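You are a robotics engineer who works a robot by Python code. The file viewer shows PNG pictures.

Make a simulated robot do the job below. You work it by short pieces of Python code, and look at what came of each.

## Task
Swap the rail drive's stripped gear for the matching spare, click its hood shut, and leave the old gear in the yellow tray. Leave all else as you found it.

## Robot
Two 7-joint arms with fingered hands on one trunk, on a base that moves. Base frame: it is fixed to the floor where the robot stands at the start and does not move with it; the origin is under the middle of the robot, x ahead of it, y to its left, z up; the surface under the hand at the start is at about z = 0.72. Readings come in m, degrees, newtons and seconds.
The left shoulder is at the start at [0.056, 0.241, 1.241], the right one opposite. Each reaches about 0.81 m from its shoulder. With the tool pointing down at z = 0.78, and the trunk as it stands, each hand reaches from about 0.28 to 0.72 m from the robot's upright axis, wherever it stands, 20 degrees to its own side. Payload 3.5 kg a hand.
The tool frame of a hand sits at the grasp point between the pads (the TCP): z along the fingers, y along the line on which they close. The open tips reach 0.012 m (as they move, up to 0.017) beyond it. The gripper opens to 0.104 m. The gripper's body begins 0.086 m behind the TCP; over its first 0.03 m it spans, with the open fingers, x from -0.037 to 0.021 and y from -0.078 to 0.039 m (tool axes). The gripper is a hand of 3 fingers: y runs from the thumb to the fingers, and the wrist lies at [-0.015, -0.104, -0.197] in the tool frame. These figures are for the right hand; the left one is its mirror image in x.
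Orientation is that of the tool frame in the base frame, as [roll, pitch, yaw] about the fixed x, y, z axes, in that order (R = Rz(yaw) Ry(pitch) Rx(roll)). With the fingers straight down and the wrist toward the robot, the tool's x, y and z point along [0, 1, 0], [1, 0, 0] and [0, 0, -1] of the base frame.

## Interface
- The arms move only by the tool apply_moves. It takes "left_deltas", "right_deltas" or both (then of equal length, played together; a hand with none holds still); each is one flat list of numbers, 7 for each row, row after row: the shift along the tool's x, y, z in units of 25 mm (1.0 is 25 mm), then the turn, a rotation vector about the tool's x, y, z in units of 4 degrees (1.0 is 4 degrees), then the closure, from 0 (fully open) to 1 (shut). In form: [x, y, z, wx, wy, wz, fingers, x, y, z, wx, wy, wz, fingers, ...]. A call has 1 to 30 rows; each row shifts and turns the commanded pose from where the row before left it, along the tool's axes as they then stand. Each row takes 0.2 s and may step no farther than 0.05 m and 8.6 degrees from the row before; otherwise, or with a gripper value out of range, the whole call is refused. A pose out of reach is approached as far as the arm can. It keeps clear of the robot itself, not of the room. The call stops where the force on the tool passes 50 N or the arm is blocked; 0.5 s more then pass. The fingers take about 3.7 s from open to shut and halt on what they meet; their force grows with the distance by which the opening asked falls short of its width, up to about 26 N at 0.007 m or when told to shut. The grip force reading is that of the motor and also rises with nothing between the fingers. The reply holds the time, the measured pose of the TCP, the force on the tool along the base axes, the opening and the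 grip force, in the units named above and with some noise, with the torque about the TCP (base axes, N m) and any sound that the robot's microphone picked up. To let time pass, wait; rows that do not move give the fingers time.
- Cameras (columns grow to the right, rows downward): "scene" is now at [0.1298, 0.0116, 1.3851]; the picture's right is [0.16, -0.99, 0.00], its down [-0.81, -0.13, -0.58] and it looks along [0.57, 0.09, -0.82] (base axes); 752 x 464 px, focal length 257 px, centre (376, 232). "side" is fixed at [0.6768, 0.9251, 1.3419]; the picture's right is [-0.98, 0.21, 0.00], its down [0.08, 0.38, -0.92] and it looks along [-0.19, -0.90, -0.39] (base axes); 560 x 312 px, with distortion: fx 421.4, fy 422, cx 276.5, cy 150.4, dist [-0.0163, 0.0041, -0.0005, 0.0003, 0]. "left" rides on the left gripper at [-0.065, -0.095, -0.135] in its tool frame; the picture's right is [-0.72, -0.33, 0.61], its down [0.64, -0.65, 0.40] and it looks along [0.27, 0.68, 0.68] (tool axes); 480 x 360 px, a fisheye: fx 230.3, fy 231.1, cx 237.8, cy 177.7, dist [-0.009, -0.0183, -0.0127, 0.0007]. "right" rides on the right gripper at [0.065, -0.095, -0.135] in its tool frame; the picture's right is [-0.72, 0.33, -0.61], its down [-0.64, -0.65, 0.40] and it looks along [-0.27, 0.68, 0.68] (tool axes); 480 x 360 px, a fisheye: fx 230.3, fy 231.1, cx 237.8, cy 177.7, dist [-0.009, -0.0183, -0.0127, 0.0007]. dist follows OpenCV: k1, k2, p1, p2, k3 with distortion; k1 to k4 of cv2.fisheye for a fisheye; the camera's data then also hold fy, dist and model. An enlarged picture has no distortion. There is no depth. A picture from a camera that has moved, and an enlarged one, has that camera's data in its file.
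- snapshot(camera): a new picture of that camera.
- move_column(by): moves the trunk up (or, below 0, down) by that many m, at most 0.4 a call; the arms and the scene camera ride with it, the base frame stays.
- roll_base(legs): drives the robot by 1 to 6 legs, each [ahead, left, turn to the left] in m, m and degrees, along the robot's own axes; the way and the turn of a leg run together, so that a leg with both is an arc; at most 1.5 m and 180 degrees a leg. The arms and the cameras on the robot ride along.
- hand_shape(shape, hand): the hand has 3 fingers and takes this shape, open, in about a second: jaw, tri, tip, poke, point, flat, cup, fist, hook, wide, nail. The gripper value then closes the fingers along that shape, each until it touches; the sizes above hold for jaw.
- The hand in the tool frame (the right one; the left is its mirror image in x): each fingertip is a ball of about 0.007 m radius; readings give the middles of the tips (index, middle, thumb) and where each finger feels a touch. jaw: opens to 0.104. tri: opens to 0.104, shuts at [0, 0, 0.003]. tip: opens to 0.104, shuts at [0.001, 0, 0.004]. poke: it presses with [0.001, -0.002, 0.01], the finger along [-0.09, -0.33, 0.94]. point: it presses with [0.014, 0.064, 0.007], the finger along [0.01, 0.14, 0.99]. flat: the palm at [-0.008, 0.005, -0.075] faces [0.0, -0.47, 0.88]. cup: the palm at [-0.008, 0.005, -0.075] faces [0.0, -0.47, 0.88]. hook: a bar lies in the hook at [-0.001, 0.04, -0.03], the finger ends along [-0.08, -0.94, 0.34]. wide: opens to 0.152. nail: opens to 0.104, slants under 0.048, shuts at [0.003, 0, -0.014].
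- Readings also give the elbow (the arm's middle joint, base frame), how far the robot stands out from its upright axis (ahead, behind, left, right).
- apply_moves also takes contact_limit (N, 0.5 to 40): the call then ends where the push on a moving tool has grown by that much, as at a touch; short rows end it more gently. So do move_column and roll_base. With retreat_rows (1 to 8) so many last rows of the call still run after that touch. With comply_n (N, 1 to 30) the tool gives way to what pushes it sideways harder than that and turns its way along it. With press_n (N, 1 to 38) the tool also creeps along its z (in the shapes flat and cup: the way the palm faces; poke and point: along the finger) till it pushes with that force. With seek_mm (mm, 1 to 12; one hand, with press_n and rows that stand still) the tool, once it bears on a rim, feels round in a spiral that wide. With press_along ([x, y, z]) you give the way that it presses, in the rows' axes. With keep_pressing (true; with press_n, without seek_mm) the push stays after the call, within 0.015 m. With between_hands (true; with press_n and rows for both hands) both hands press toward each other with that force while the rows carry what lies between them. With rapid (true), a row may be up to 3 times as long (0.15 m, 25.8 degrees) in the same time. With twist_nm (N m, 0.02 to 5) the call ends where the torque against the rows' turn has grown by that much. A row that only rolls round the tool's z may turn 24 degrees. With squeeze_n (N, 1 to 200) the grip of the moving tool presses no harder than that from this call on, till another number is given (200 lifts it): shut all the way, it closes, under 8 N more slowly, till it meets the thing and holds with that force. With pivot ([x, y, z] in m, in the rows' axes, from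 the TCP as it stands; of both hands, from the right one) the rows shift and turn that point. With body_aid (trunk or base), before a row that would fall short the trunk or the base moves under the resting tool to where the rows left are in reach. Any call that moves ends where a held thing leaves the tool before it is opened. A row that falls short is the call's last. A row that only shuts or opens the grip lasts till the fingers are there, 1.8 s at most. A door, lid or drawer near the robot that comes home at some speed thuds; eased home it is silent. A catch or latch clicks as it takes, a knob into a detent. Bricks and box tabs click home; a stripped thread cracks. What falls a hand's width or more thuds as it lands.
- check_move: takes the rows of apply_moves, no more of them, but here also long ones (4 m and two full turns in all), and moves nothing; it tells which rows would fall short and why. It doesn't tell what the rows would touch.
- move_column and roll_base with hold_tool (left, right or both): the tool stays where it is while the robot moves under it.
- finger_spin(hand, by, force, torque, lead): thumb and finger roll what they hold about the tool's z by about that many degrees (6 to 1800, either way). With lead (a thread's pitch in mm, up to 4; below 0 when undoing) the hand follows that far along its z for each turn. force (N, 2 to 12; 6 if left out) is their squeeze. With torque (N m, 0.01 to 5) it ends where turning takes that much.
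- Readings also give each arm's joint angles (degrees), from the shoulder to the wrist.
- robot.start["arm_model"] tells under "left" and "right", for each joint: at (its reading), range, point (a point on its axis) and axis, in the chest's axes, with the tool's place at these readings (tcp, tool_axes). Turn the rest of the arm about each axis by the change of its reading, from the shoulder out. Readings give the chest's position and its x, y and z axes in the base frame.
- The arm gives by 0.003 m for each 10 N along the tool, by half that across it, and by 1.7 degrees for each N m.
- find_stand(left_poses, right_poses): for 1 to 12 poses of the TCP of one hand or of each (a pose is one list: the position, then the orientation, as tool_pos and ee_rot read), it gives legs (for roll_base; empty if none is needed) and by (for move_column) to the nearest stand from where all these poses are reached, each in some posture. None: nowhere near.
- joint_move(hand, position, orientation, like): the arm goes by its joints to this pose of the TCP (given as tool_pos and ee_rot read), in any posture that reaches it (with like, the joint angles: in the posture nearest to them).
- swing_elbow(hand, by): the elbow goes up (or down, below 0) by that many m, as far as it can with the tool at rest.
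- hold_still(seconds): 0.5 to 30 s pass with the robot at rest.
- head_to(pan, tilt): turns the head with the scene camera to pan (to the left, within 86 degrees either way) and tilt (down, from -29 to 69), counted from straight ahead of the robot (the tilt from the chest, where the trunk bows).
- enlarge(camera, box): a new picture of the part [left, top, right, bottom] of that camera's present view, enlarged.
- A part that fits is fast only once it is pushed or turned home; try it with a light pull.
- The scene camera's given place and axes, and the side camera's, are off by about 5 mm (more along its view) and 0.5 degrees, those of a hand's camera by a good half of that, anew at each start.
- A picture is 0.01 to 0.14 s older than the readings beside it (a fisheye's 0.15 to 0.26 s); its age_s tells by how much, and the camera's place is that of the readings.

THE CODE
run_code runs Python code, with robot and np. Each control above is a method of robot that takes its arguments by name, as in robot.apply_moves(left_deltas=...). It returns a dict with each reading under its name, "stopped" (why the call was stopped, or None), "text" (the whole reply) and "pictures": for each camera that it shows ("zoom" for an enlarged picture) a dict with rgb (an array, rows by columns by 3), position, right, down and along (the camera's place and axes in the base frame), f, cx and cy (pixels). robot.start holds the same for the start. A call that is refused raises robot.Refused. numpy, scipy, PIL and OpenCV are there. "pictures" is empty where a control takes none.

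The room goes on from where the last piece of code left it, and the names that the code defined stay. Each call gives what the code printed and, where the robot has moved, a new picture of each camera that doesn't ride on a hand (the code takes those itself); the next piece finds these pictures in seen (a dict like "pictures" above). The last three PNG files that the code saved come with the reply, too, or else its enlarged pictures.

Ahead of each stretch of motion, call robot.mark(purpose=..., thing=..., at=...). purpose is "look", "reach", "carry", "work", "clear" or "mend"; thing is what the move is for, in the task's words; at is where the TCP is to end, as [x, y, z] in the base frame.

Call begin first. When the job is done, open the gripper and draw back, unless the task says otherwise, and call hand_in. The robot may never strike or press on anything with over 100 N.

Request:
begin()

```text
The code runs in /workdir/runs/start0.
t: 0.0
left_tool_pos: [0.4393, 0.1846, 0.9995]
left_ee_rot: [-180.0, 0.0, 90.1]
left_wrist_force: [-0.2, -0.6, -0.1]
left_torque: [-0.04, -0.02, -0.01]
left_width: 0.1036
left_grasp_force: 0.0
left_shape: jaw
left_fingertips: [[-0.0058, 0.0584, 0.0023], [0.0115, 0.0585, 0.0041], [-0.0002, -0.0591, 0.0018]]
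left_joint angles: [26.9, 9.7, -14.9, 132.6, 5.5, -114.7, 19.3]
left_elbow: [0.1902, 0.2849, 0.9731]
right_tool_pos: [0.4584, -0.1729, 0.9779]
right_ee_rot: [180.0, 0.0, 90.0]
right_wrist_force: [0.1, 0.6, 0.0]
right_torque: [0.03, -0.02, -0.01]
right_width: 0.1035
right_grasp_force: 0.1
right_shape: jaw
right_fingertips: [[0.0061, 0.0588, 0.0026], [-0.0109, 0.0591, 0.0043], [0.0001, -0.0582, 0.0018]]
right_joint angles: [29.6, 18.0, -23.3, 127.3, 11.3, -107.5, 30.6]
right_elbow: [0.1975, -0.3231, 0.9869]
trunk travel left (down, up): [-0.337, 0.417]
robot x, y, heading: [-0.0006, -0.0023, -0.2]
stands out: [0.534, 0.24, 0.343, 0.389]
chest position: [0.0367, 0.0, 1.2447]
chest axes: [[0.9951, 0.0, -0.0993], [0.0, 1.0, 0.0], [0.0993, 0.0, 0.9951]]
head pan, tilt: [8.9, 54.6]
at 0 s; pictures: scene, side
```

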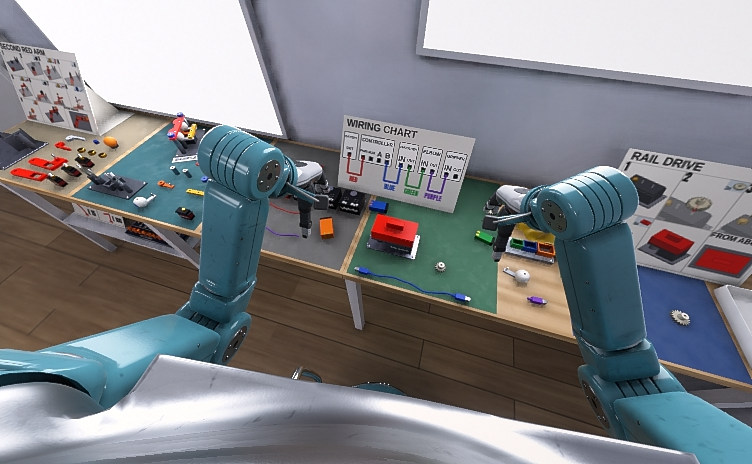

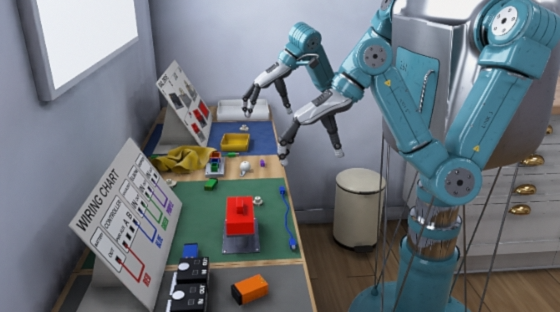

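```python
from PIL import Image
import cv2
def save(p,name,scale=1):
    im=Image.fromarray(p['rgb'])
    if scale!=1: im=im.resize((int(im.width*scale),int(im.height*scale)),Image.LANCZOS)
    im.save(name)
def zoom(cam,box,name=None):
    r=robot.enlarge(camera=cam,box=box)
    p=r['pictures']['zoom']
    if name: save(p,name)
    return p
z1=zoom('scene',[610,135,752,290],'a.png')
z2=zoom('scene',[345,190,465,290],'b.png')
z3=zoom('side',[140,50,300,190],'c.png')
print({k:v for k,v in z1.items() if k!='rgb'}, z1['rgb'].shape)
print(robot.start.keys())
print(robot.start['arm_model'])
```

```text
{'position': array([0.1298, 0.0116, 1.3851]), 'right': array([ 0.1552, -0.9879,  0.    ]), 'down': array([-0.8056, -0.1266, -0.5787]), 'along': array([ 0.5717,  0.0898, -0.8155]), 'f': 769.2, 'cx': -373.6, 'cy': 290.4, 'age_s': 0.126} (464, 752, 3)
dict_keys(['stopped', 'text', 't', 'left_tool_pos', 'left_ee_rot', 'left_wrist_force', 'left_torque', 'left_width', 'left_grasp_force', 'left_shape', 'left_fingertips', 'left_joint angles', 'left_elbow', 'right_tool_pos', 'right_ee_rot', 'right_wrist_force', 'right_torque', 'right_width', 'right_grasp_force', 'right_shape', 'right_fingertips', 'right_joint angles', 'right_elbow', 'trunk travel left (down, up)', 'robot x, y, heading', 'stands out', 'chest position', 'chest axes', 'head pan, tilt', 'pictures', 'arm_model'])
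{'left': {'at': [26.93, 9.68, -14.9, 132.61, 5.46, -114.73, 19.3], 'range': [[-66.0, 170.0], [-23.0, 147.0], [-147.0, 147.0], [2.0, 144.0], [-164.0, 164.0], [-115.0, 115.0], [-172.0, 172.0]], 'point': [[0.02, 0.1735, 0.0], [0.02, 0.2405, 0.0], [0.0604, 0.2557, -0.0795], [0.18, 0.2839, -0.2536], [0.2374, 0.2558, -0.1852], [0.3029, 0.199, -0.017], [0.3402, 0.199, -0.0574]], 'axis': [[0.0, -1.0, 0.0], [0.8916, 0.0, 0.4529], [-0.4464, -0.1681, 0.8789], [-0.1556, -0.9526, -0.2613], [-0.3463, 0.3003, -0.8888], [-0.2429, -0.9438, -0.2242], [-0.6782, 0.0, 0.7349]], 'slides': [False, False, False, False, False, False, False], 'tcp': [0.4265, 0.1839, -0.2029], 'tool_axes': [[0.0, 1.0, 0.0], [0.9951, 0.0, 0.0994], [0.0994, 0.0, -0.9951]]}, 'right': {'at': [29.59, 18.01, -23.28, 127.27, 11.33, -107.49, 30.64], 'range': [[-66.0, 170.0], [-23.0, 147.0], [-147.0, 147.0], [2.0, 144.0], [-164.0, 164.0], [-115.0, 115.0], [-172.0, 172.0]], 'point': [[0.02, -0.1735, 0.0], [0.02, -0.2405, 0.0], [0.0625, -0.2685, -0.0748], [0.1863, -0.323, -0.2394], [0.2476, -0.2802, -0.1831], [0.3232, -0.1881, -0.0359], [0.3605, -0.1881, -0.0764]], 'axis': [[0.0, -1.0, 0.0], [-0.8696, 0.0, -0.4937], [0.4695, -0.3092, -0.827], [0.2034, -0.8736, 0.4421], [0.3994, 0.4863, 0.7772], [0.375, -0.8602, 0.3455], [0.6778, 0.0002, -0.7352]], 'slides': [False, False, False, False, False, False, False], 'tcp': [0.4466, -0.173, -0.2219], 'tool_axes': [[-0.0004, 1.0, -0.0001], [0.9951, 0.0004, 0.0989], [0.0989, -0.0001, -0.9951]]}}
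at 0 s; pictures: a.png, b.png, c.png
```

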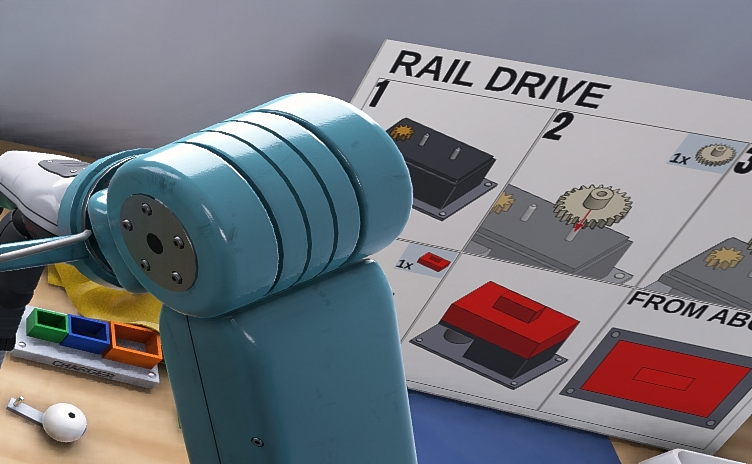

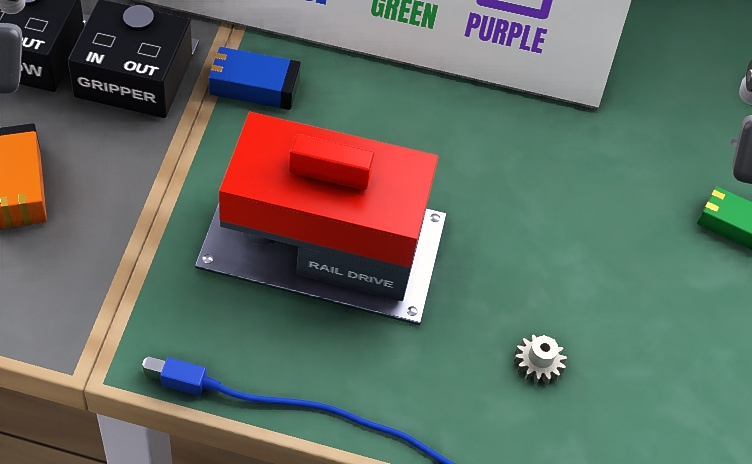

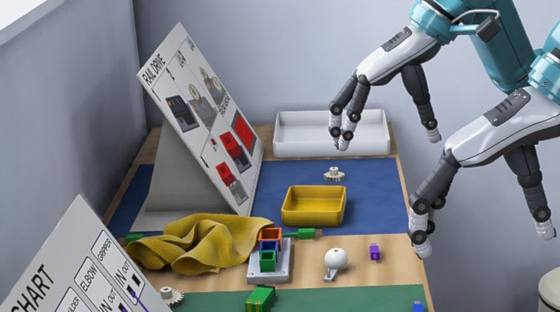

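```python
r=robot.snapshot(camera='right'); pr=r['pictures']['right']; save(pr,'a.png',2)
r=robot.snapshot(camera='left'); pl=r['pictures']['left']; save(pl,'b.png',2)
z3=zoom('side',[140,135,300,265],'c.png')
print({k:v for k,v in pr.items() if k!='rgb'})
```

```text
{'position': array([ 0.3625, -0.1082,  1.1136]), 'right': array([ 0.3259, -0.7189,  0.614 ]), 'down': array([-0.6531, -0.6409, -0.4035]), 'along': array([ 0.6835, -0.2695, -0.6784]), 'f': 230.3, 'cx': 237.8, 'cy': 177.7, 'fy': 231.1, 'dist': array([-0.009 , -0.0183, -0.0127,  0.0007]), 'model': 'fisheye', 'age_s': 0.228}
at 0 s; pictures: a.png, b.png, c.png
```

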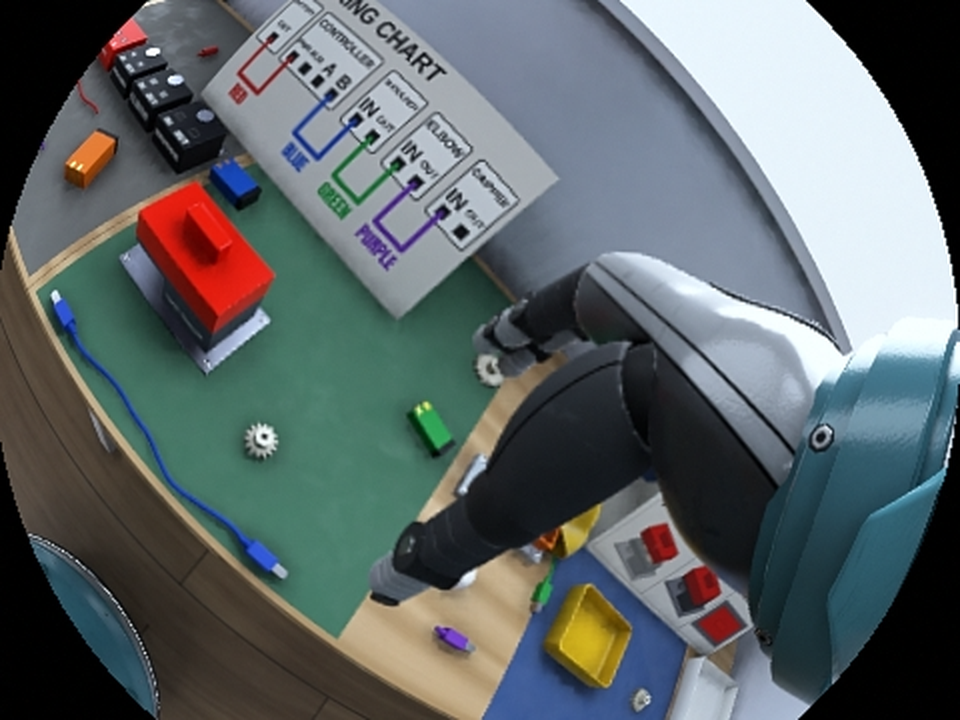

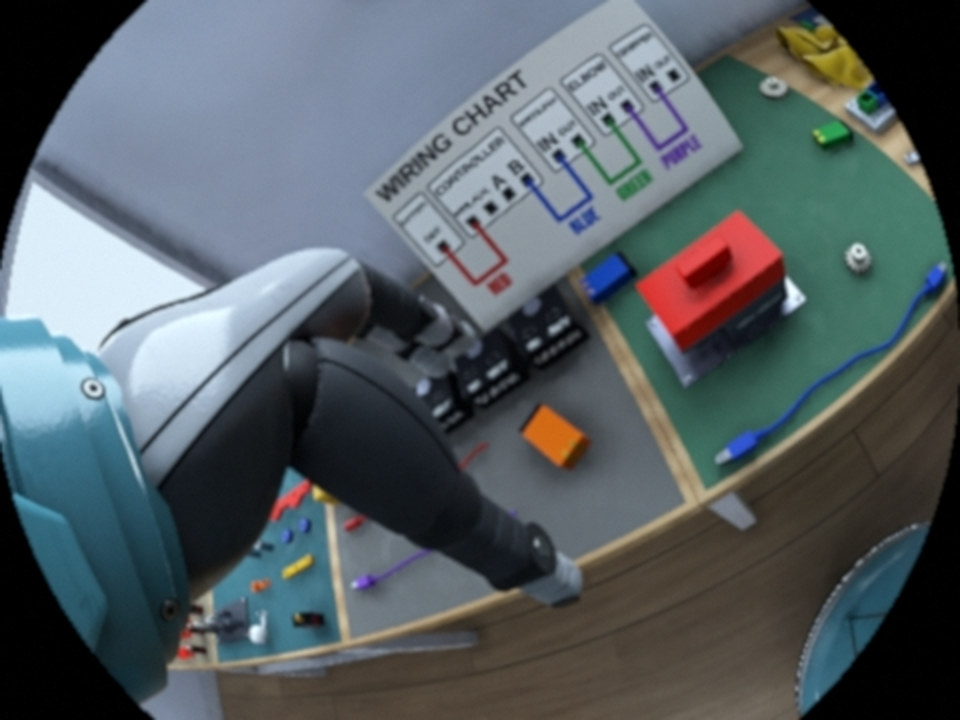

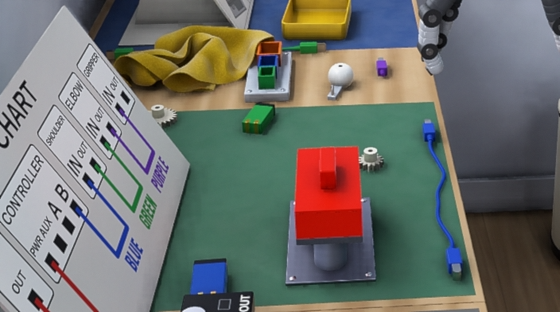

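```python
za=zoom('scene',[420,251,460,281],'a.png')
zb=zoom('scene',[660,302,700,332],'b.png')
zc=zoom('side',[150,55,220,150],'c.png')
```

```text
at 0 s; pictures: a.png, b.png, c.png
```

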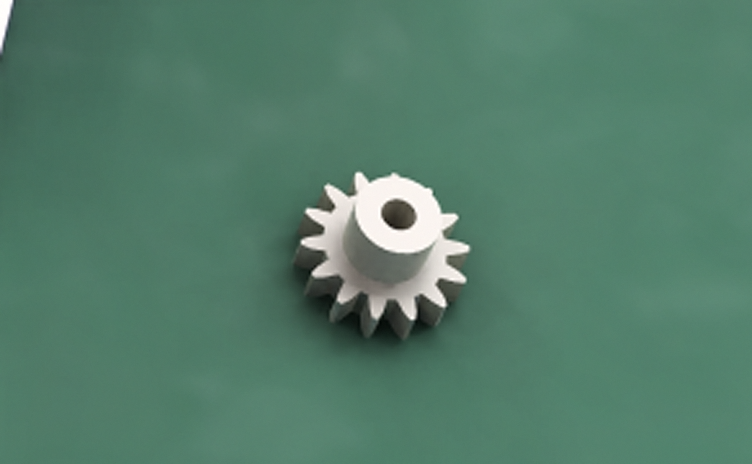

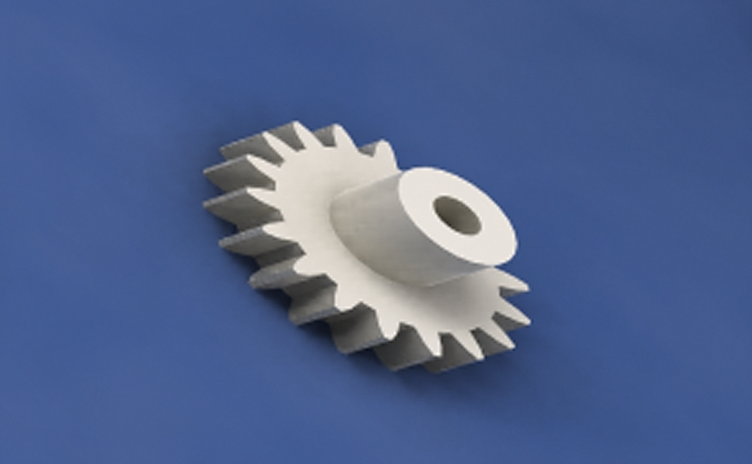

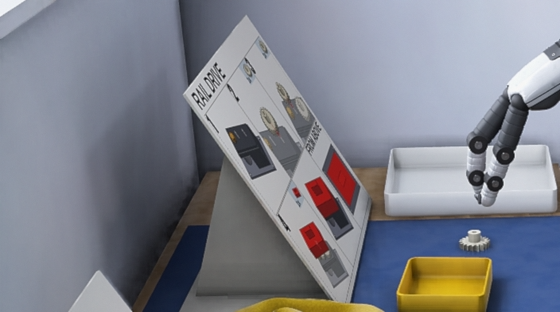

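```python
from scipy.spatial.transform import Rotation as Rot
def ray(p,u,v):
    fy=p.get('fy',p['f'])
    x=(u-p['cx'])/p['f']; y=(v-p['cy'])/fy
    if p.get('dist') is not None:
        K=np.array([[p['f'],0,p['cx']],[0,fy,p['cy']],[0,0,1.]])
        pts=np.array([[[u,v]]],float)
        if p.get('model')=='fisheye':
            x,y=cv2.fisheye.undistortPoints(pts,K,np.array(p['dist'],float))[0,0]
        else:
            x,y=cv2.undistortPoints(pts,K,np.array(p['dist'],float))[0,0]
    d=np.array(p['right'])*x+np.array(p['down'])*y+np.array(p['along'])
    return np.array(p['position']),d/np.linalg.norm(d)
def onz(p,u,v,z):
    o,d=ray(p,u,v); return o+d*(z-o[2])/d[2]
def tri(*obs):
    A=np.zeros((3,3));b=np.zeros(3)
    rs=[ray(*o) for o in obs]
    for o,d in rs:
        M=np.eye(3)-np.outer(d,d);A+=M;b+=M@o
    X=np.linalg.solve(A,b)
    return X,[float(np.linalg.norm(np.cross(X-o,d)).round(4)) for o,d in rs]
def proj(p,X):
    X=np.array(X,float)-p['position']
    c=np.array([X@p['right'],X@p['down'],X@p['along']])
    fy=p.get('fy',p['f'])
    if p.get('model')=='fisheye':
        r=np.hypot(c[0],c[1]);th=np.arctan2(r,c[2]);k=p['dist']
        td=th*(1+k[0]*th**2+k[1]*th**4+k[2]*th**6+k[3]*th**8)
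        return np.array([p['cx']+p['f']*td*c[0]/r,p['cy']+fy*td*c[1]/r])
    return np.array([p['cx']+p['f']*c[0]/c[2],p['cy']+fy*c[1]/c[2]])
np.set_printoptions(precision=4,suppress=True)
zs=zoom('side',[205,185,285,260],'a.png')
zh=zoom('scene',[360,208,430,265],'b.png')
zp=zoom('scene',[660,165,752,235],'c.png')
```

```text
at 0 s; pictures: a.png, b.png, c.png
```

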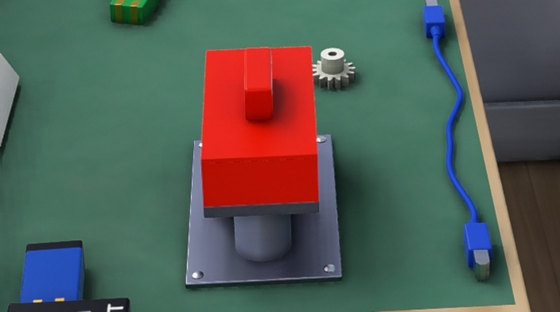

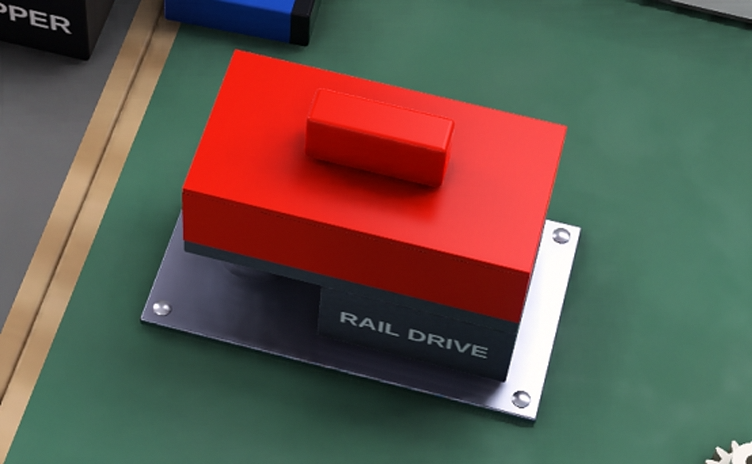

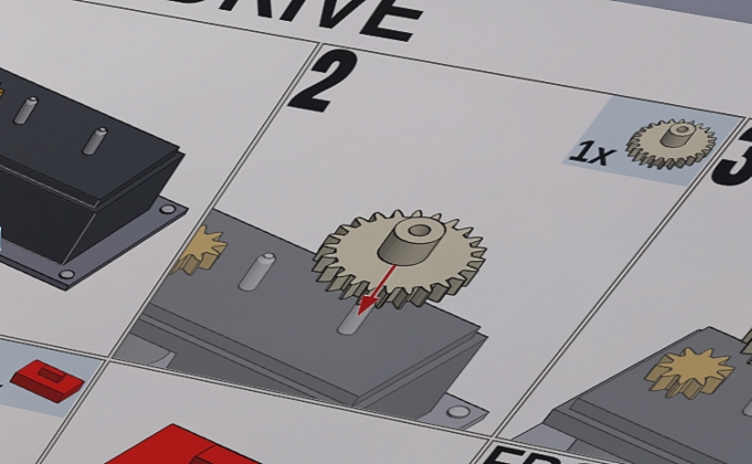

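```python
for n,a,b in [('FL',(236,50),(202,159)),('FR',(567,127),(206,50)),('NR',(529,271),(311,46)),('NL',(183,189),(317,154)),
 ('bNL',(141,319),(341,277)),('bFR',(581,228),(194,141)),('bNR',(535,418),(331,135)),
 ('rFL',(317,88),(246,92)),('rFR',(455,120),(246,48)),('rNR',(447,152),(270,47)),('rNL',(306,119),(272,91)),('hoodbotNL',(184,240),(318,202))]:
    print(n,*tri((zh,*a),(zs,*b)))
print('gear1 top',tri((za,399,214),(zs,332,53)))
zr=zoom('right',[50,80,150,195],'a.png')
zl=zoom('left',[310,95,410,200],'b.png')
zg=zoom('right',[225,165,265,200],'c.png')
```

```text
FL [0.6124 0.08   0.7957] [0.0039, 0.0039]
FR [ 0.5967 -0.0418  0.796 ] [0.0049, 0.0049]
NR [ 0.5319 -0.0325  0.7971] [0.0042, 0.0042]
NL [0.548  0.0885 0.7958] [0.004, 0.004]
bNL [0.5383 0.1041 0.7216] [0.0037, 0.0037]
bFR [ 0.6065 -0.0566  0.7217] [0.0047, 0.0047]
bNR [ 0.5185 -0.0445  0.7228] [0.004, 0.004]
rFL [0.5828 0.0472 0.8166] [0.0037, 0.0037]
rFR [ 0.5762 -0.0016  0.8177] [0.0043, 0.0043]
rNR [ 0.5619 -0.0001  0.8177] [0.0041, 0.0041]
rNL [0.5681 0.0493 0.8169] [0.0034, 0.0034]
hoodbotNL [0.5481 0.0887 0.7638] [0.0039, 0.0039]
gear1 top (array([ 0.5037, -0.1202,  0.7397]), [0.0049, 0.0049])
at 0 s; pictures: a.png, b.png, c.png
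```

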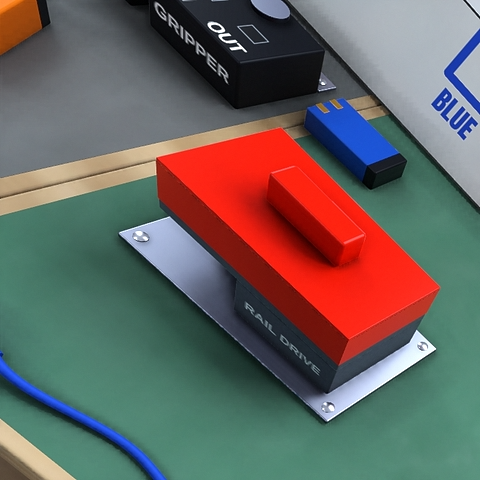

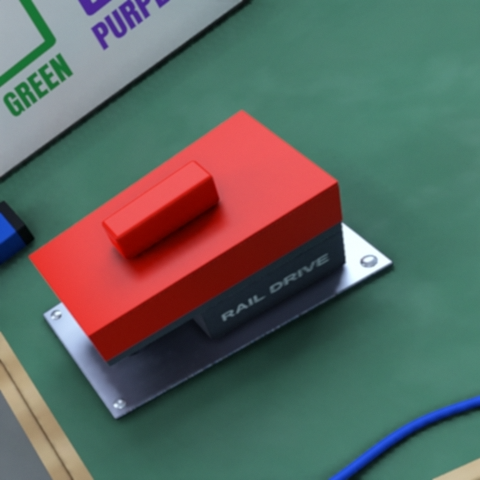

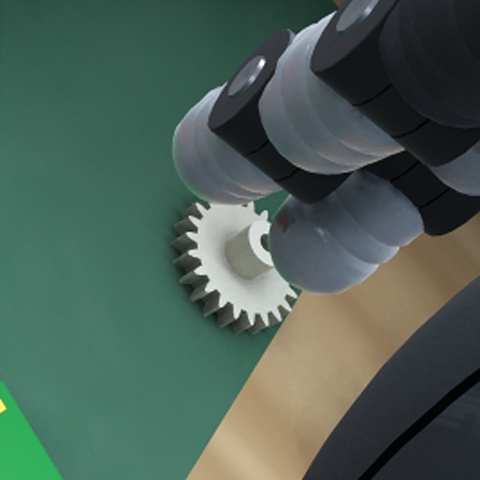

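```python
from scipy.optimize import least_squares
def corr(p,c):
    # c: 3 trans (camera axes), 3 rotvec (camera axes)
    q=dict(p); R=np.array([p['right'],p['down'],p['along']]).T
    q['position']=np.array(p['position'])+R@c[:3]
    R2=R@Rot.from_rotvec(c[3:]).as_matrix()
    q['right'],q['down'],q['along']=R2.T
    return q
OBS=[]
def add(cam,p,d):
    for k,v in d.items(): OBS.append((cam,{a:b for a,b in p.items() if a!='rgb'},k,np.array(v,float)))
add('scene',zh,dict(FL=(236,50),FR=(567,127),NR=(529,271),NL=(183,189),bNL=(141,319),bFR=(581,228),bNR=(535,418)))
add('side',zs,dict(FL=(202,159),FR=(206,50),NR=(311,46),NL=(317,154),bNL=(341,277),bFR=(194,141),bNR=(331,135),bFL=(186,284),g1=(332,53)))
add('scene',za,dict(g1=(399,214)))
add('right',zr,dict(NL=(157,158),FL=(282,128),FR=(440,288),NR=(346,343),bNL=(119,233),bNR=(325,421),bFR=(436,347)))
add('left',zl,dict(FL=(29,257),FR=(241,110),NR=(338,182),NL=(92,336),bFL=(43,313),bNL=(118,418),bNR=(394,265)))
CAMS=['scene','side','right','left']
KNOWN={}
def bundle(verbose=True):
    names=sorted({o[2] for o in OBS if o[2] not in KNOWN})
    X0=[]
    for n in names:
        ob=[(o[1],*o[3]) for o in OBS if o[2]==n]
        X0.append(tri(*ob)[0] if len(ob)>1 else onz(*ob[0],0.74))
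    def res(x):
        C={c:x[6*i:6*i+6] for i,c in enumerate(CAMS)}
        P=dict(zip(names,x[24:].reshape(-1,3)));P.update(KNOWN)
        r=[]
        for cam,p,n,uv in OBS:
            o,d=ray(corr(p,C[cam]),*uv)
            r+=list(np.cross(P[n]-o,d)/(0.001 if n in KNOWN else 0.0004))
        for c in CAMS:
            s=1 if c in('scene','side') else 0.55
            r+=list(C[c][:3]/(np.array([0.003,0.003,0.005])*s))+list(C[c][3:]/(np.radians(0.35)*s))
        return np.array(r)
    s=least_squares(res,np.r_[np.zeros(24),np.ravel(X0)],x_scale=0.001)
    C={c:s.x[6*i:6*i+6] for i,c in enumerate(CAMS)}
    P=dict(zip(names,s.x[24:].reshape(-1,3)))
    if verbose:
        print('cost',s.cost)
        for c in C: print(c,C[c][:3]*1000,np.degrees(C[c][3:]))
        for n in P: print(n,P[n])
    return C,P
C,P=bundle()
zt=zoom('side',[265,125,355,175],'a.png')
zt2=zoom('side',[230,85,305,125],'b.png')
zt3=zoom('right',[170,150,290,315],'c.png')
```

```text
cost 34.45711438474265
scene [ 1.8565  2.4921 -3.9033] [ 0.3145 -0.0326 -0.1152]
side [ 0.2944 -0.0519  2.8602] [-0.1298  0.3596  0.3209]
right [ 0.6267 -1.433   0.2544] [-0.1025 -0.0303 -0.2801]
left [0.1578 0.8034 1.1529] [-0.012  -0.0433  0.2215]
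FL [0.6099 0.0803 0.7969]
FR [ 0.5935 -0.0414  0.7975]
NL [0.5452 0.0885 0.7964]
NR [ 0.5284 -0.0328  0.7971]
bFL [0.6242 0.0924 0.7234]
bFR [ 0.6034 -0.0558  0.7237]
bNL [0.536  0.1041 0.722 ]
bNR [ 0.5153 -0.0441  0.7232]
g1 [ 0.5005 -0.12    0.7402]
at 0 s; pictures: a.png, b.png, c.png
```

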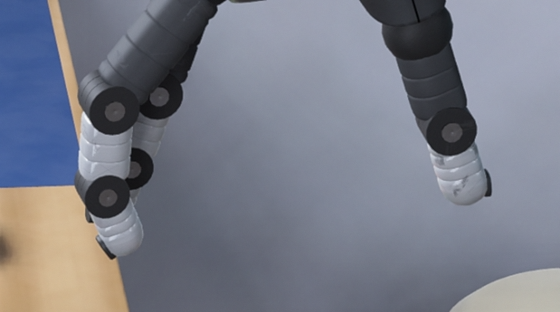

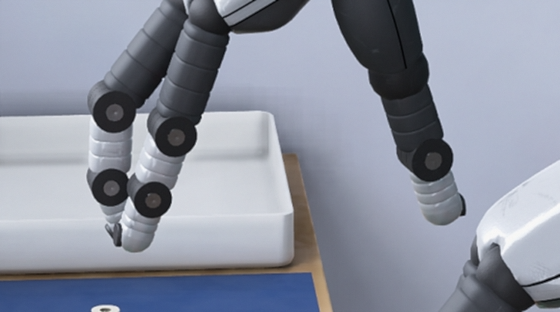

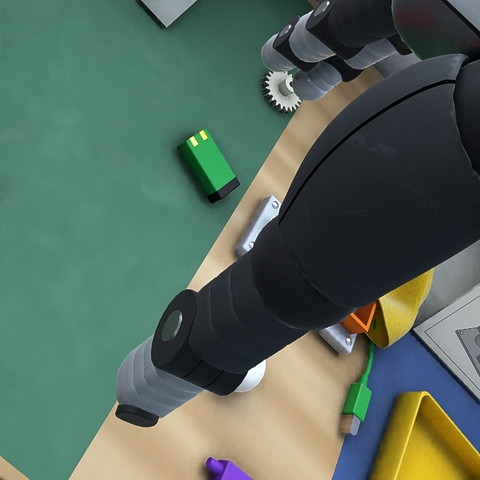

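```python
S=robot.start
def RR(e): return Rot.from_euler('xyz',e,degrees=True).as_matrix()
def tips(r,h):
    R=RR(r[h+'_ee_rot']);return [np.array(r[h+'_tool_pos'])+R@np.array(t) for t in r[h+'_fingertips']]
for t in tips(S,'left'): print('L',t,proj(zt,t),proj(corr(zt,C['side']),t))
for t in tips(S,'right'): print('R',t,proj(zt2,t),proj(corr(zt2,C['side']),t))
for t in tips(S,'right'): print('Rh',t,proj(zt3,t),proj(corr(zt3,C['right']),t),proj(zg,t),proj(corr(zg,C['right']),t))
print(zt['f'],zt2['f'],zg['f'])
```

```text
L [0.4977 0.1789 0.9972] [127.797  208.6777] [110.8751 202.7977]
L [0.4978 0.1962 0.9954] [140.1463 235.9137] [123.4019 230.0564]
L [0.3802 0.1843 0.9977] [480.885  182.9446] [464.6218 174.9758]
R [ 0.5172 -0.1668  0.9753] [147.2311 237.1155] [124.6004 230.5217]
R [ 0.5175 -0.1838  0.9736] [139.5672 227.3786] [116.8712 220.7988]
R [ 0.4002 -0.1728  0.9761] [452.3537 209.4316] [430.4639 201.2224]
Rh [ 0.5172 -0.1668  0.9753] [284.9239  50.8537] [283.6584  53.7307] [246.6253 138.7946] [242.6955 147.7289]
Rh [ 0.5175 -0.1838  0.9736] [313.7545  81.0708] [312.4178  84.0222] [336.1572 232.6321] [332.0061 241.7975]
Rh [ 0.4002 -0.1728  0.9761] [155.915  376.7401] [151.9634 381.4654] [-154.0048 1150.8171] [-166.2762 1165.4914]
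2621.7 3145.5 1790.6
at 0 s; pictures: none, as the robot has not moved
```

```python
tl=tips(S,'left');tr=tips(S,'right')
KNOWN.update(lm=tl[1],lt=tl[2],ri=tr[0],rt=tr[2])
add('side',zt,dict(lm=(123,236),lt=(464,184)))
add('side',zt2,dict(ri=(137,234),rt=(440,206)))
C,P=bundle()
zy=zoom('side',[210,115,270,158],'a.png')
zy2=zoom('right',[265,285,335,359],'b.png')
zg2=zoom('left',[370,30,402,58],'c.png')
```

```text
cost 40.75912318599074
scene [ 2.3912  1.6814 -4.8974] [ 0.3335 -0.0445 -0.2599]
side [ 2.1968 -2.5022 -0.5308] [-0.1833  0.1553  0.0265]
right [ 1.8623 -1.8979  0.0663] [-0.0288  0.0089 -0.3478]
left [-0.3562 -0.0105  0.9638] [-0.0552 -0.0594  0.0937]
FL [0.611  0.0802 0.7974]
FR [ 0.5951 -0.0417  0.7978]
NL [0.5461 0.0883 0.7971]
NR [ 0.5297 -0.0332  0.7977]
bFL [0.6252 0.0924 0.7235]
bFR [ 0.6051 -0.0562  0.7238]
bNL [0.5368 0.1038 0.7225]
bNR [ 0.5166 -0.0447  0.7237]
g1 [ 0.5021 -0.1208  0.7406]
at 0 s; pictures: a.png, b.png, c.png
```

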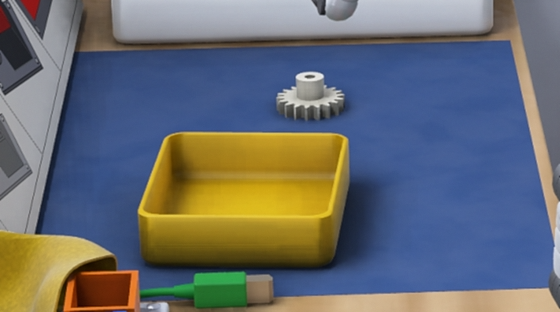

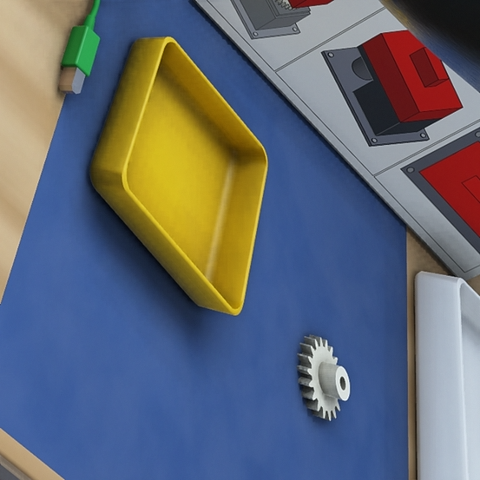

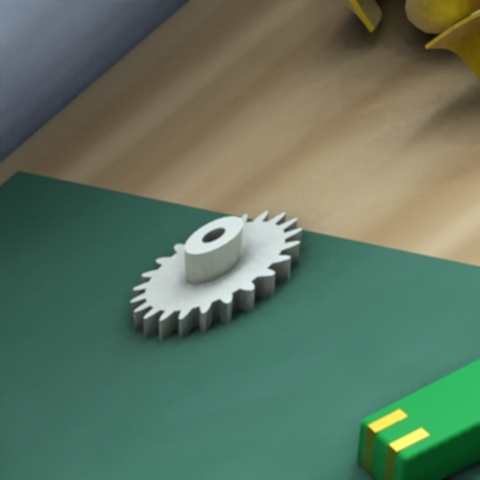

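```python
add('side',zy,dict(g2=(310,76)));add('right',zy2,dict(g2=(343,383)));add('scene',zb,dict(g2=(457,215)))
add('left',zg2,dict(g3=(213.5,235)));add('right',zg,dict(g3=(270,241)));add('side',z3,dict(g3=(158,107.5)))
C,P=bundle()
def cc(p,cam): return corr(p,C[cam])
def ortho(p,c,z,half=0.03,n=480):
    # top view: up = +x, right = -y
    g=np.linspace(half,-half,n)
    X,Y=np.meshgrid(c[0]+g,c[1]+g,indexing='ij')
    Q=np.stack([X,Y,np.full_like(X,z)],-1)-p['position']
    a,b,d=Q@p['right'],Q@p['down'],Q@p['along']
    u=p['cx']+p['f']*a/d;v=p['cy']+p.get('fy',p['f'])*b/d
    return cv2.remap(p['rgb'],u.astype('f4'),v.astype('f4'),cv2.INTER_CUBIC)
ims=[ortho(cc(za,'scene'),P['g1'],P['g1'][2]-0.012),ortho(cc(zb,'scene'),P['g2'],P['g2'][2]-0.012),ortho(cc(zg2,'left'),P['g3'],P['g3'][2]-0.012)]
Image.fromarray(np.hstack(ims)).save('a.png')
for n,a,b in [('t1',(141,214),(170,38)),('t2',(329,216),(124,183)),('t3',(347,135),(240,313)),('t4',(168,134),(267,156))]:
    print(n,*tri((cc(zy,'side'),*a),(cc(zy2,'right'),*b)))
for n,a,b,c in [('rFL',(317,88),(246,92),(295,165)),('rFR',(455,120),(246,48),(365,231)),('rNR',(447,152),(270,47),(343,243)),('rNL',(306,119),(272,91),(269,175))]:
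    print(n,*tri((cc(zh,'scene'),*a),(cc(zs,'side'),*b),(cc(zr,'right'),*c)))
```

```text
cost 43.91785418425759
scene [ 1.8185  1.0911 -4.5226] [ 0.3116 -0.0291 -0.3613]
side [ 2.7323 -1.2244 -0.3328] [-0.1069  0.1259  0.0436]
right [ 1.3446 -1.6493  0.3927] [-0.0115 -0.0118 -0.1631]
left [-0.2356 -0.6878  1.1708] [-0.1324 -0.118   0.124 ]
FL [0.6111 0.0806 0.7978]
FR [ 0.5951 -0.0413  0.7982]
NL [0.5462 0.0886 0.7975]
NR [ 0.5298 -0.0327  0.7982]
bFL [0.6252 0.0928 0.724 ]
bFR [ 0.6051 -0.0557  0.7245]
bNL [0.5369 0.1042 0.723 ]
bNR [ 0.5166 -0.0441  0.7244]
g1 [ 0.5023 -0.1204  0.7414]
g2 [ 0.4536 -0.7252  0.7448]
g3 [ 0.753  -0.2887  0.7419]
t1 [ 0.5694 -0.5201  0.7515] [0.0001, 0.0001]
t2 [ 0.4773 -0.4965  0.7525] [0.0008, 0.0008]
t3 [ 0.452  -0.6021  0.7553] [0.0014, 0.0014]
t4 [ 0.5441 -0.6298  0.7513] [0.0008, 0.0008]
rFL [0.5812 0.0477 0.8188] [0.0001, 0.0004, 0.0003]
rFR [ 0.5746 -0.0003  0.8206] [0.0012, 0.0002, 0.0013]
rNR [0.5603 0.0008 0.8202] [0.0008, 0.0003, 0.0009]
rNL [0.5665 0.0492 0.8185] [0.0006, 0.0006, 0.0005]
at 0 s; pictures: a.png
```

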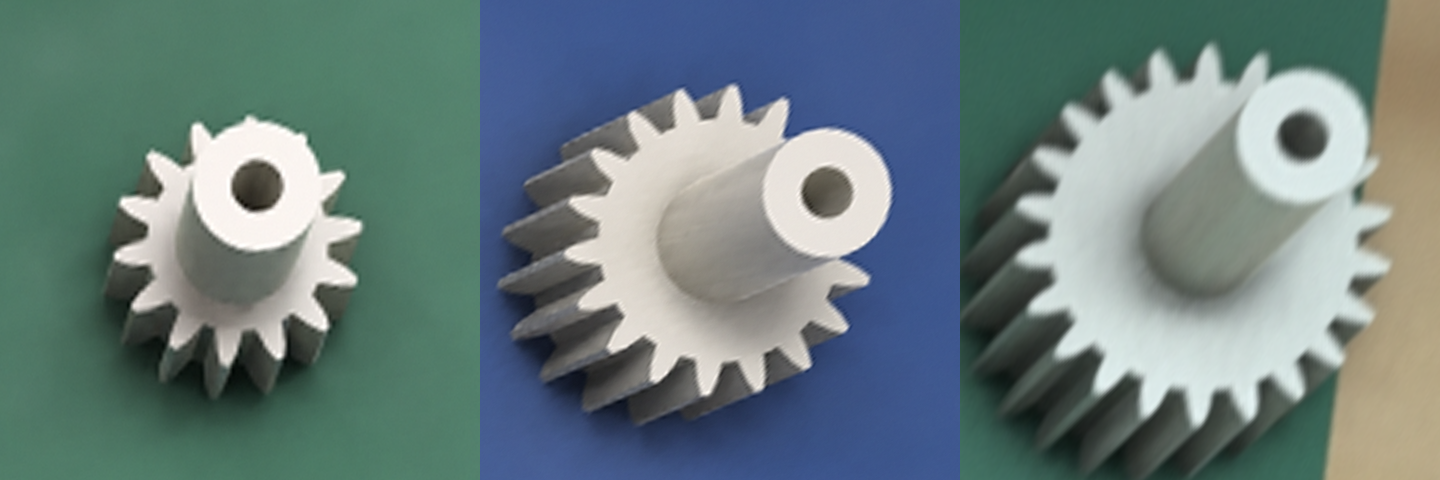

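```python
CMD={h:[np.array(S[h+'_tool_pos'],float),RR(S[h+'_ee_rot']),0.0] for h in('left','right')}
LAST=S
def Rdown(yaw): return RR([180,0,yaw])
def clo(w): return float(np.clip(1-w/0.104,0,1))
def rows_from(h,poses,start=None):
    p,R,g=start or CMD[h];rows=[]
    for q,Q,gg in poses:
        rows+=list(R.T@(q-p)/0.025)+list(np.degrees(Rot.from_matrix(R.T@Q).as_rotvec())/4)+[gg]
        p,R=q,Q
    return [float(v) for v in rows]
def bez(pts,t):
    pts=[np.array(p,float) for p in pts]
    while len(pts)>1: pts=[a*(1-t)+b*t for a,b in zip(pts[:-1],pts[1:])]
    return pts[0]
def path(h,to,R=None,g=None,via=(),n=10,start=None,ease=True,rot_span=(0,1)):
    p0,R0,g0=start or CMD[h]
    R=R0 if R is None else R; g=g0 if g is None else g
    w=Rot.from_matrix(R0.T@R).as_rotvec()
    T=np.linspace(0,1,400);B=np.array([bez([p0,*via,to],t) for t in T])
    L=np.r_[0,np.cumsum(np.linalg.norm(np.diff(B,axis=0),axis=1))]+T*1e-9;L/=L[-1]
    out=[]
    for i in range(1,n+1):
        s=i/n
        if ease: s=0.25*s+0.75*(0.5-0.5*np.cos(np.pi*s))
        q=np.array([np.interp(s,L,B[:,k]) for k in range(3)])
        sr=np.clip((s-rot_span[0])/(rot_span[1]-rot_span[0]),0,1)
        out.append((q,R0@Rot.from_rotvec(w*sr).as_matrix(),g))
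    return out
def show(r,h):
    print('t',r.get('t'),'stopped:',r['stopped'])
    for l in r['text'].split('\n'):
        o='right' if h=='left' else 'left'
        if not l.startswith((o+'_','t:','stands','chest axes','head','trunk')): print('  ',l)
    print('   cmd',CMD[h][0],Rot.from_matrix(CMD[h][1]).as_euler('xyz',degrees=True))
def sync(h,r):
    CMD[h][0]=np.array(r[h+'_tool_pos'],float);CMD[h][1]=RR(r[h+'_ee_rot'])
def run(h,poses,**kw):
    global LAST
    r=robot.apply_moves(**{h+'_deltas':rows_from(h,poses)},**kw);LAST=r
    CMD[h]=[poses[-1][0].copy(),poses[-1][1].copy(),poses[-1][2]]
    if r['stopped'] or any(k in kw for k in('press_n','comply_n')): sync(h,r)
    show(r,h);return r
def chk(h,poses):
    r=robot.check_move(**{h+'_deltas':rows_from(h,poses)});print(r['text']);return r
HOOD=np.array([0.5706,0.0240,0.816]);RH=Rdown(82.5)
up=np.array([0,0,1.])
chk('left',[(HOOD+0.05*up,RH,0.6),(HOOD,RH,0.6),(HOOD+0.07*up,RH,0.6),(np.array([0.52,0.26,0.92]),RH,0.6)])
for nm,p,yaw in [('drive',[0.571,0.03,0.783],100),('drive',[0.571,0.03,0.783],82.5),('tray',[0.51,-0.56,0.745],60),('g2',[0.4536,-0.725,0.74],45),('g3',[0.753,-0.289,0.74],88)]:
    print(nm);chk('right',[(np.array(p),Rdown(yaw),0.5)])
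    print(robot.find_stand(right_poses=[p+[180,0,yaw]])['text'])
```

```text
every row is in reach
left fingertips at the last pose, as now bent (base frame): [[0.577, 0.246, 0.917], [0.581, 0.262, 0.916], [0.462, 0.267, 0.918]]
drive
every row is in reach
right fingertips at the last pose, as now bent (base frame): [[0.627, 0.046, 0.78], [0.631, 0.029, 0.779], [0.512, 0.02, 0.781]]
legs: []
by: -0.2
drive
every row is in reach
right fingertips at the last pose, as now bent (base frame): [[0.629, 0.028, 0.78], [0.628, 0.011, 0.779], [0.512, 0.038, 0.781]]
legs: []
by: -0.2
tray
every row is in reach
right fingertips at the last pose, as now bent (base frame): [[0.563, -0.584, 0.742], [0.555, -0.599, 0.741], [0.459, -0.531, 0.743]]
legs: []
by: -0.2
g2
right hand would fall short: row 1 (row 1: the arm is stretched; short by 0.031 m and 2.0 degrees; the last pose is in reach with the trunk moved by -0.15 m; with body_aid the robot looks for a place from which the rows are in reach)
right fingertips at the last pose, as now bent (base frame): [[0.499, -0.762, 0.737], [0.487, -0.775, 0.736], [0.412, -0.683, 0.738]]
legs: []
by: -0.3
g3
right hand would fall short: row 1 (row 1: the arm is stretched; short by 0.09 m and 0.0 degrees; the last pose is in reach with the trunk moved by -0.2 m; with body_aid the robot looks for a place from which the rows are in reach)
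right fingertips at the last pose, as now bent (base frame): [[0.811, -0.285, 0.737], [0.811, -0.302, 0.736], [0.694, -0.287, 0.738]]
legs: [[0.075, 0.0, 0.0]]
by: -0.2
at 0 s; pictures: scene, side
```

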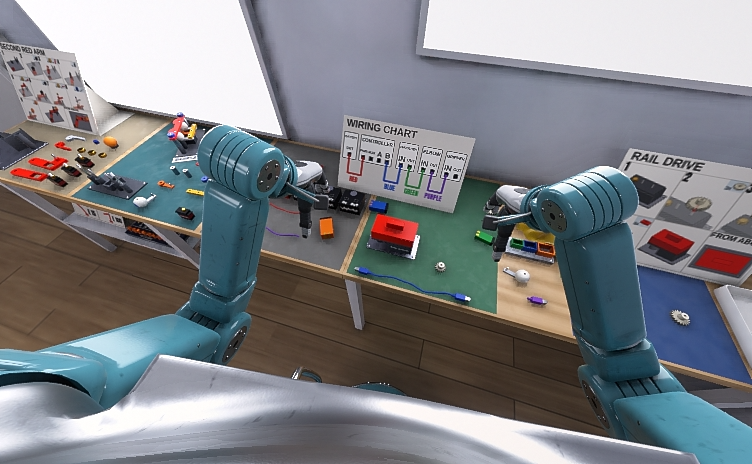

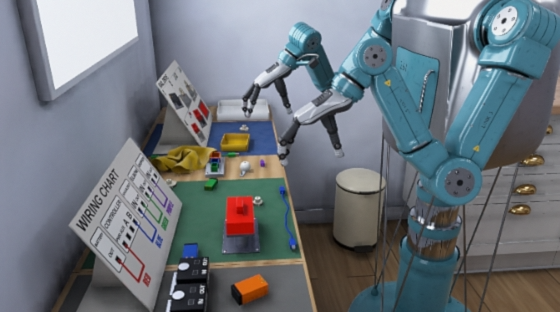

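```python
robot.mark(purpose='reach',thing="rail drive's hood",at=HOOD.tolist())
tgt=HOOD+0.035*up
r=run('left',path('left',tgt,RH,clo(0.042),via=[tgt+0.09*up],n=12))
r2=robot.snapshot(camera='left');pl=r2['pictures']['left'];save(pl,'a.png',2)
zl2=zoom('left',[170,140,330,300],'b.png')
zs2=zoom('side',[200,160,290,240],'c.png')
print(tips(r,'left'))
```

```text
t 2.9 stopped: None
   left_tool_pos: [0.5725, 0.0224, 0.8478]
   left_ee_rot: [179.7, -0.1, 82.3]
   left_wrist_force: [0.3, 0.4, 0.3]
   left_torque: [0.01, 0.02, -0.02]
   left_width: 0.0402
   left_grasp_force: 0.2
   left_shape: jaw
   left_fingertips: [[-0.006, 0.0284, 0.0044], [0.0103, 0.0278, 0.0038], [-0.0004, -0.0296, 0.0045]]
   left_joint angles: [46.5, 5.0, -50.3, 75.2, 9.7, -70.5, 41.2]
   left_elbow: [0.2673, 0.2448, 1.0249]
   left joints allow a turn about the tool's z of: [80.0, -70.0]
   robot x, y, heading: [-0.0006, -0.0023, -0.2]
   chest position: [0.0366, 0.0001, 1.245]
   cmd [0.5706 0.024  0.851 ] [180.    0.   82.5]
[array([0.5999, 0.0127, 0.8435]), array([0.6014, 0.0289, 0.8442]), array([0.5431, 0.026 , 0.8431])]
at 3 s; pictures: scene, side, a.png, b.png, c.png
```

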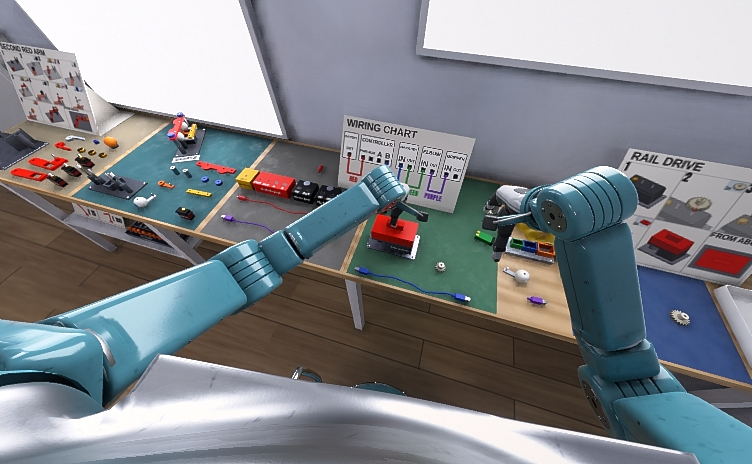

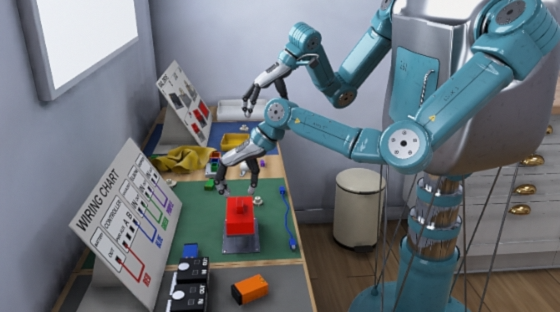

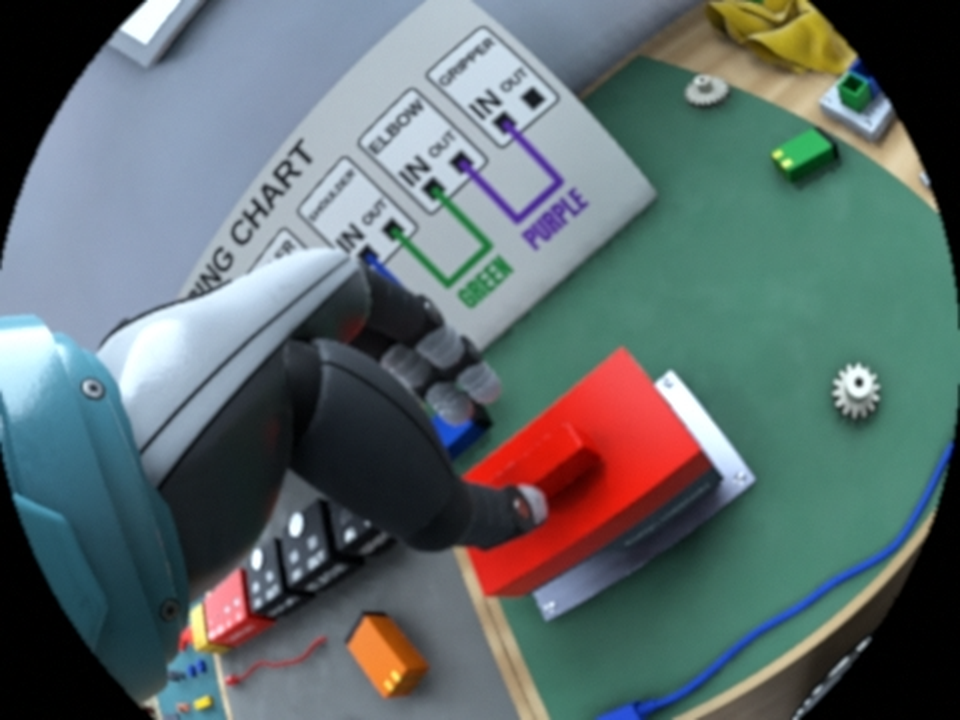

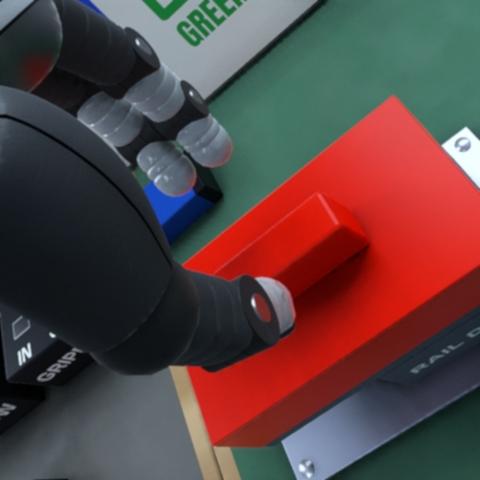

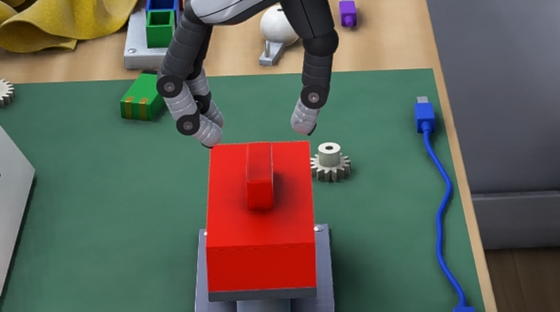

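```python
r2=robot.snapshot(camera='left');print(r2['text'])
print(zl2['position'],pl['position'])
for n in('FR','NL','bFR','bNL'): print(n,proj(cc(zl2,'left'),P[n]))
for t in tips(r,'left'): print(proj(cc(zl2,'left'),t),proj(cc(zs2,'side'),t))
```

```text
taken
[ 0.4681 -0.0279  0.984 ] [ 0.4681 -0.0279  0.984 ]
FR [393.4898  92.0185]
NL [212.4844 446.0901]
bFR [465.6255 125.1664]
bNL [303.2973 492.9039]
[212.7752 144.9556] [209.2349 124.3939]
[177.3718 175.5851] [209.4227 136.1972]
[272.3585 309.759 ] [302.0013 125.6991]
at 3 s; pictures: none, as the robot has not moved
```

```python
add('left',zl2,dict(FR=(393,96),NL=(214,446),bFR=(465,127)))
CMD['left'][0]=np.array(r['left_tool_pos'])
G=np.array([0.5710,0.0235,0.8135])
r=run('left',path('left',G,RH,clo(0.028),n=5))
zs2=zoom('side',[205,175,285,240],'c.png')
```

```text
t 4.3 stopped: None
   left_tool_pos: [0.5693, 0.0245, 0.8157]
   left_ee_rot: [179.7, -0.1, 82.3]
   left_wrist_force: [-0.2, -0.6, 0.1]
   left_torque: [0.01, 0.01, -0.02]
   left_width: 0.0271
   left_grasp_force: 0.1
   left_shape: jaw
   left_fingertips: [[-0.0056, 0.0201, 0.0035], [0.011, 0.021, 0.0039], [0.0004, -0.0222, 0.0025]]
   left_joint angles: [44.5, 4.2, -51.0, 70.4, 7.8, -64.9, 41.9]
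   left_elbow: [0.2598, 0.2406, 1.0162]
   left joints allow a turn about the tool's z of: [70.0, -60.0]
   robot x, y, heading: [-0.0006, -0.0023, -0.2]
   chest position: [0.0366, 0.0, 1.245]
   cmd [0.571  0.0235 0.8135] [180.    0.   82.5]
at 4 s; pictures: scene, side, c.png
```

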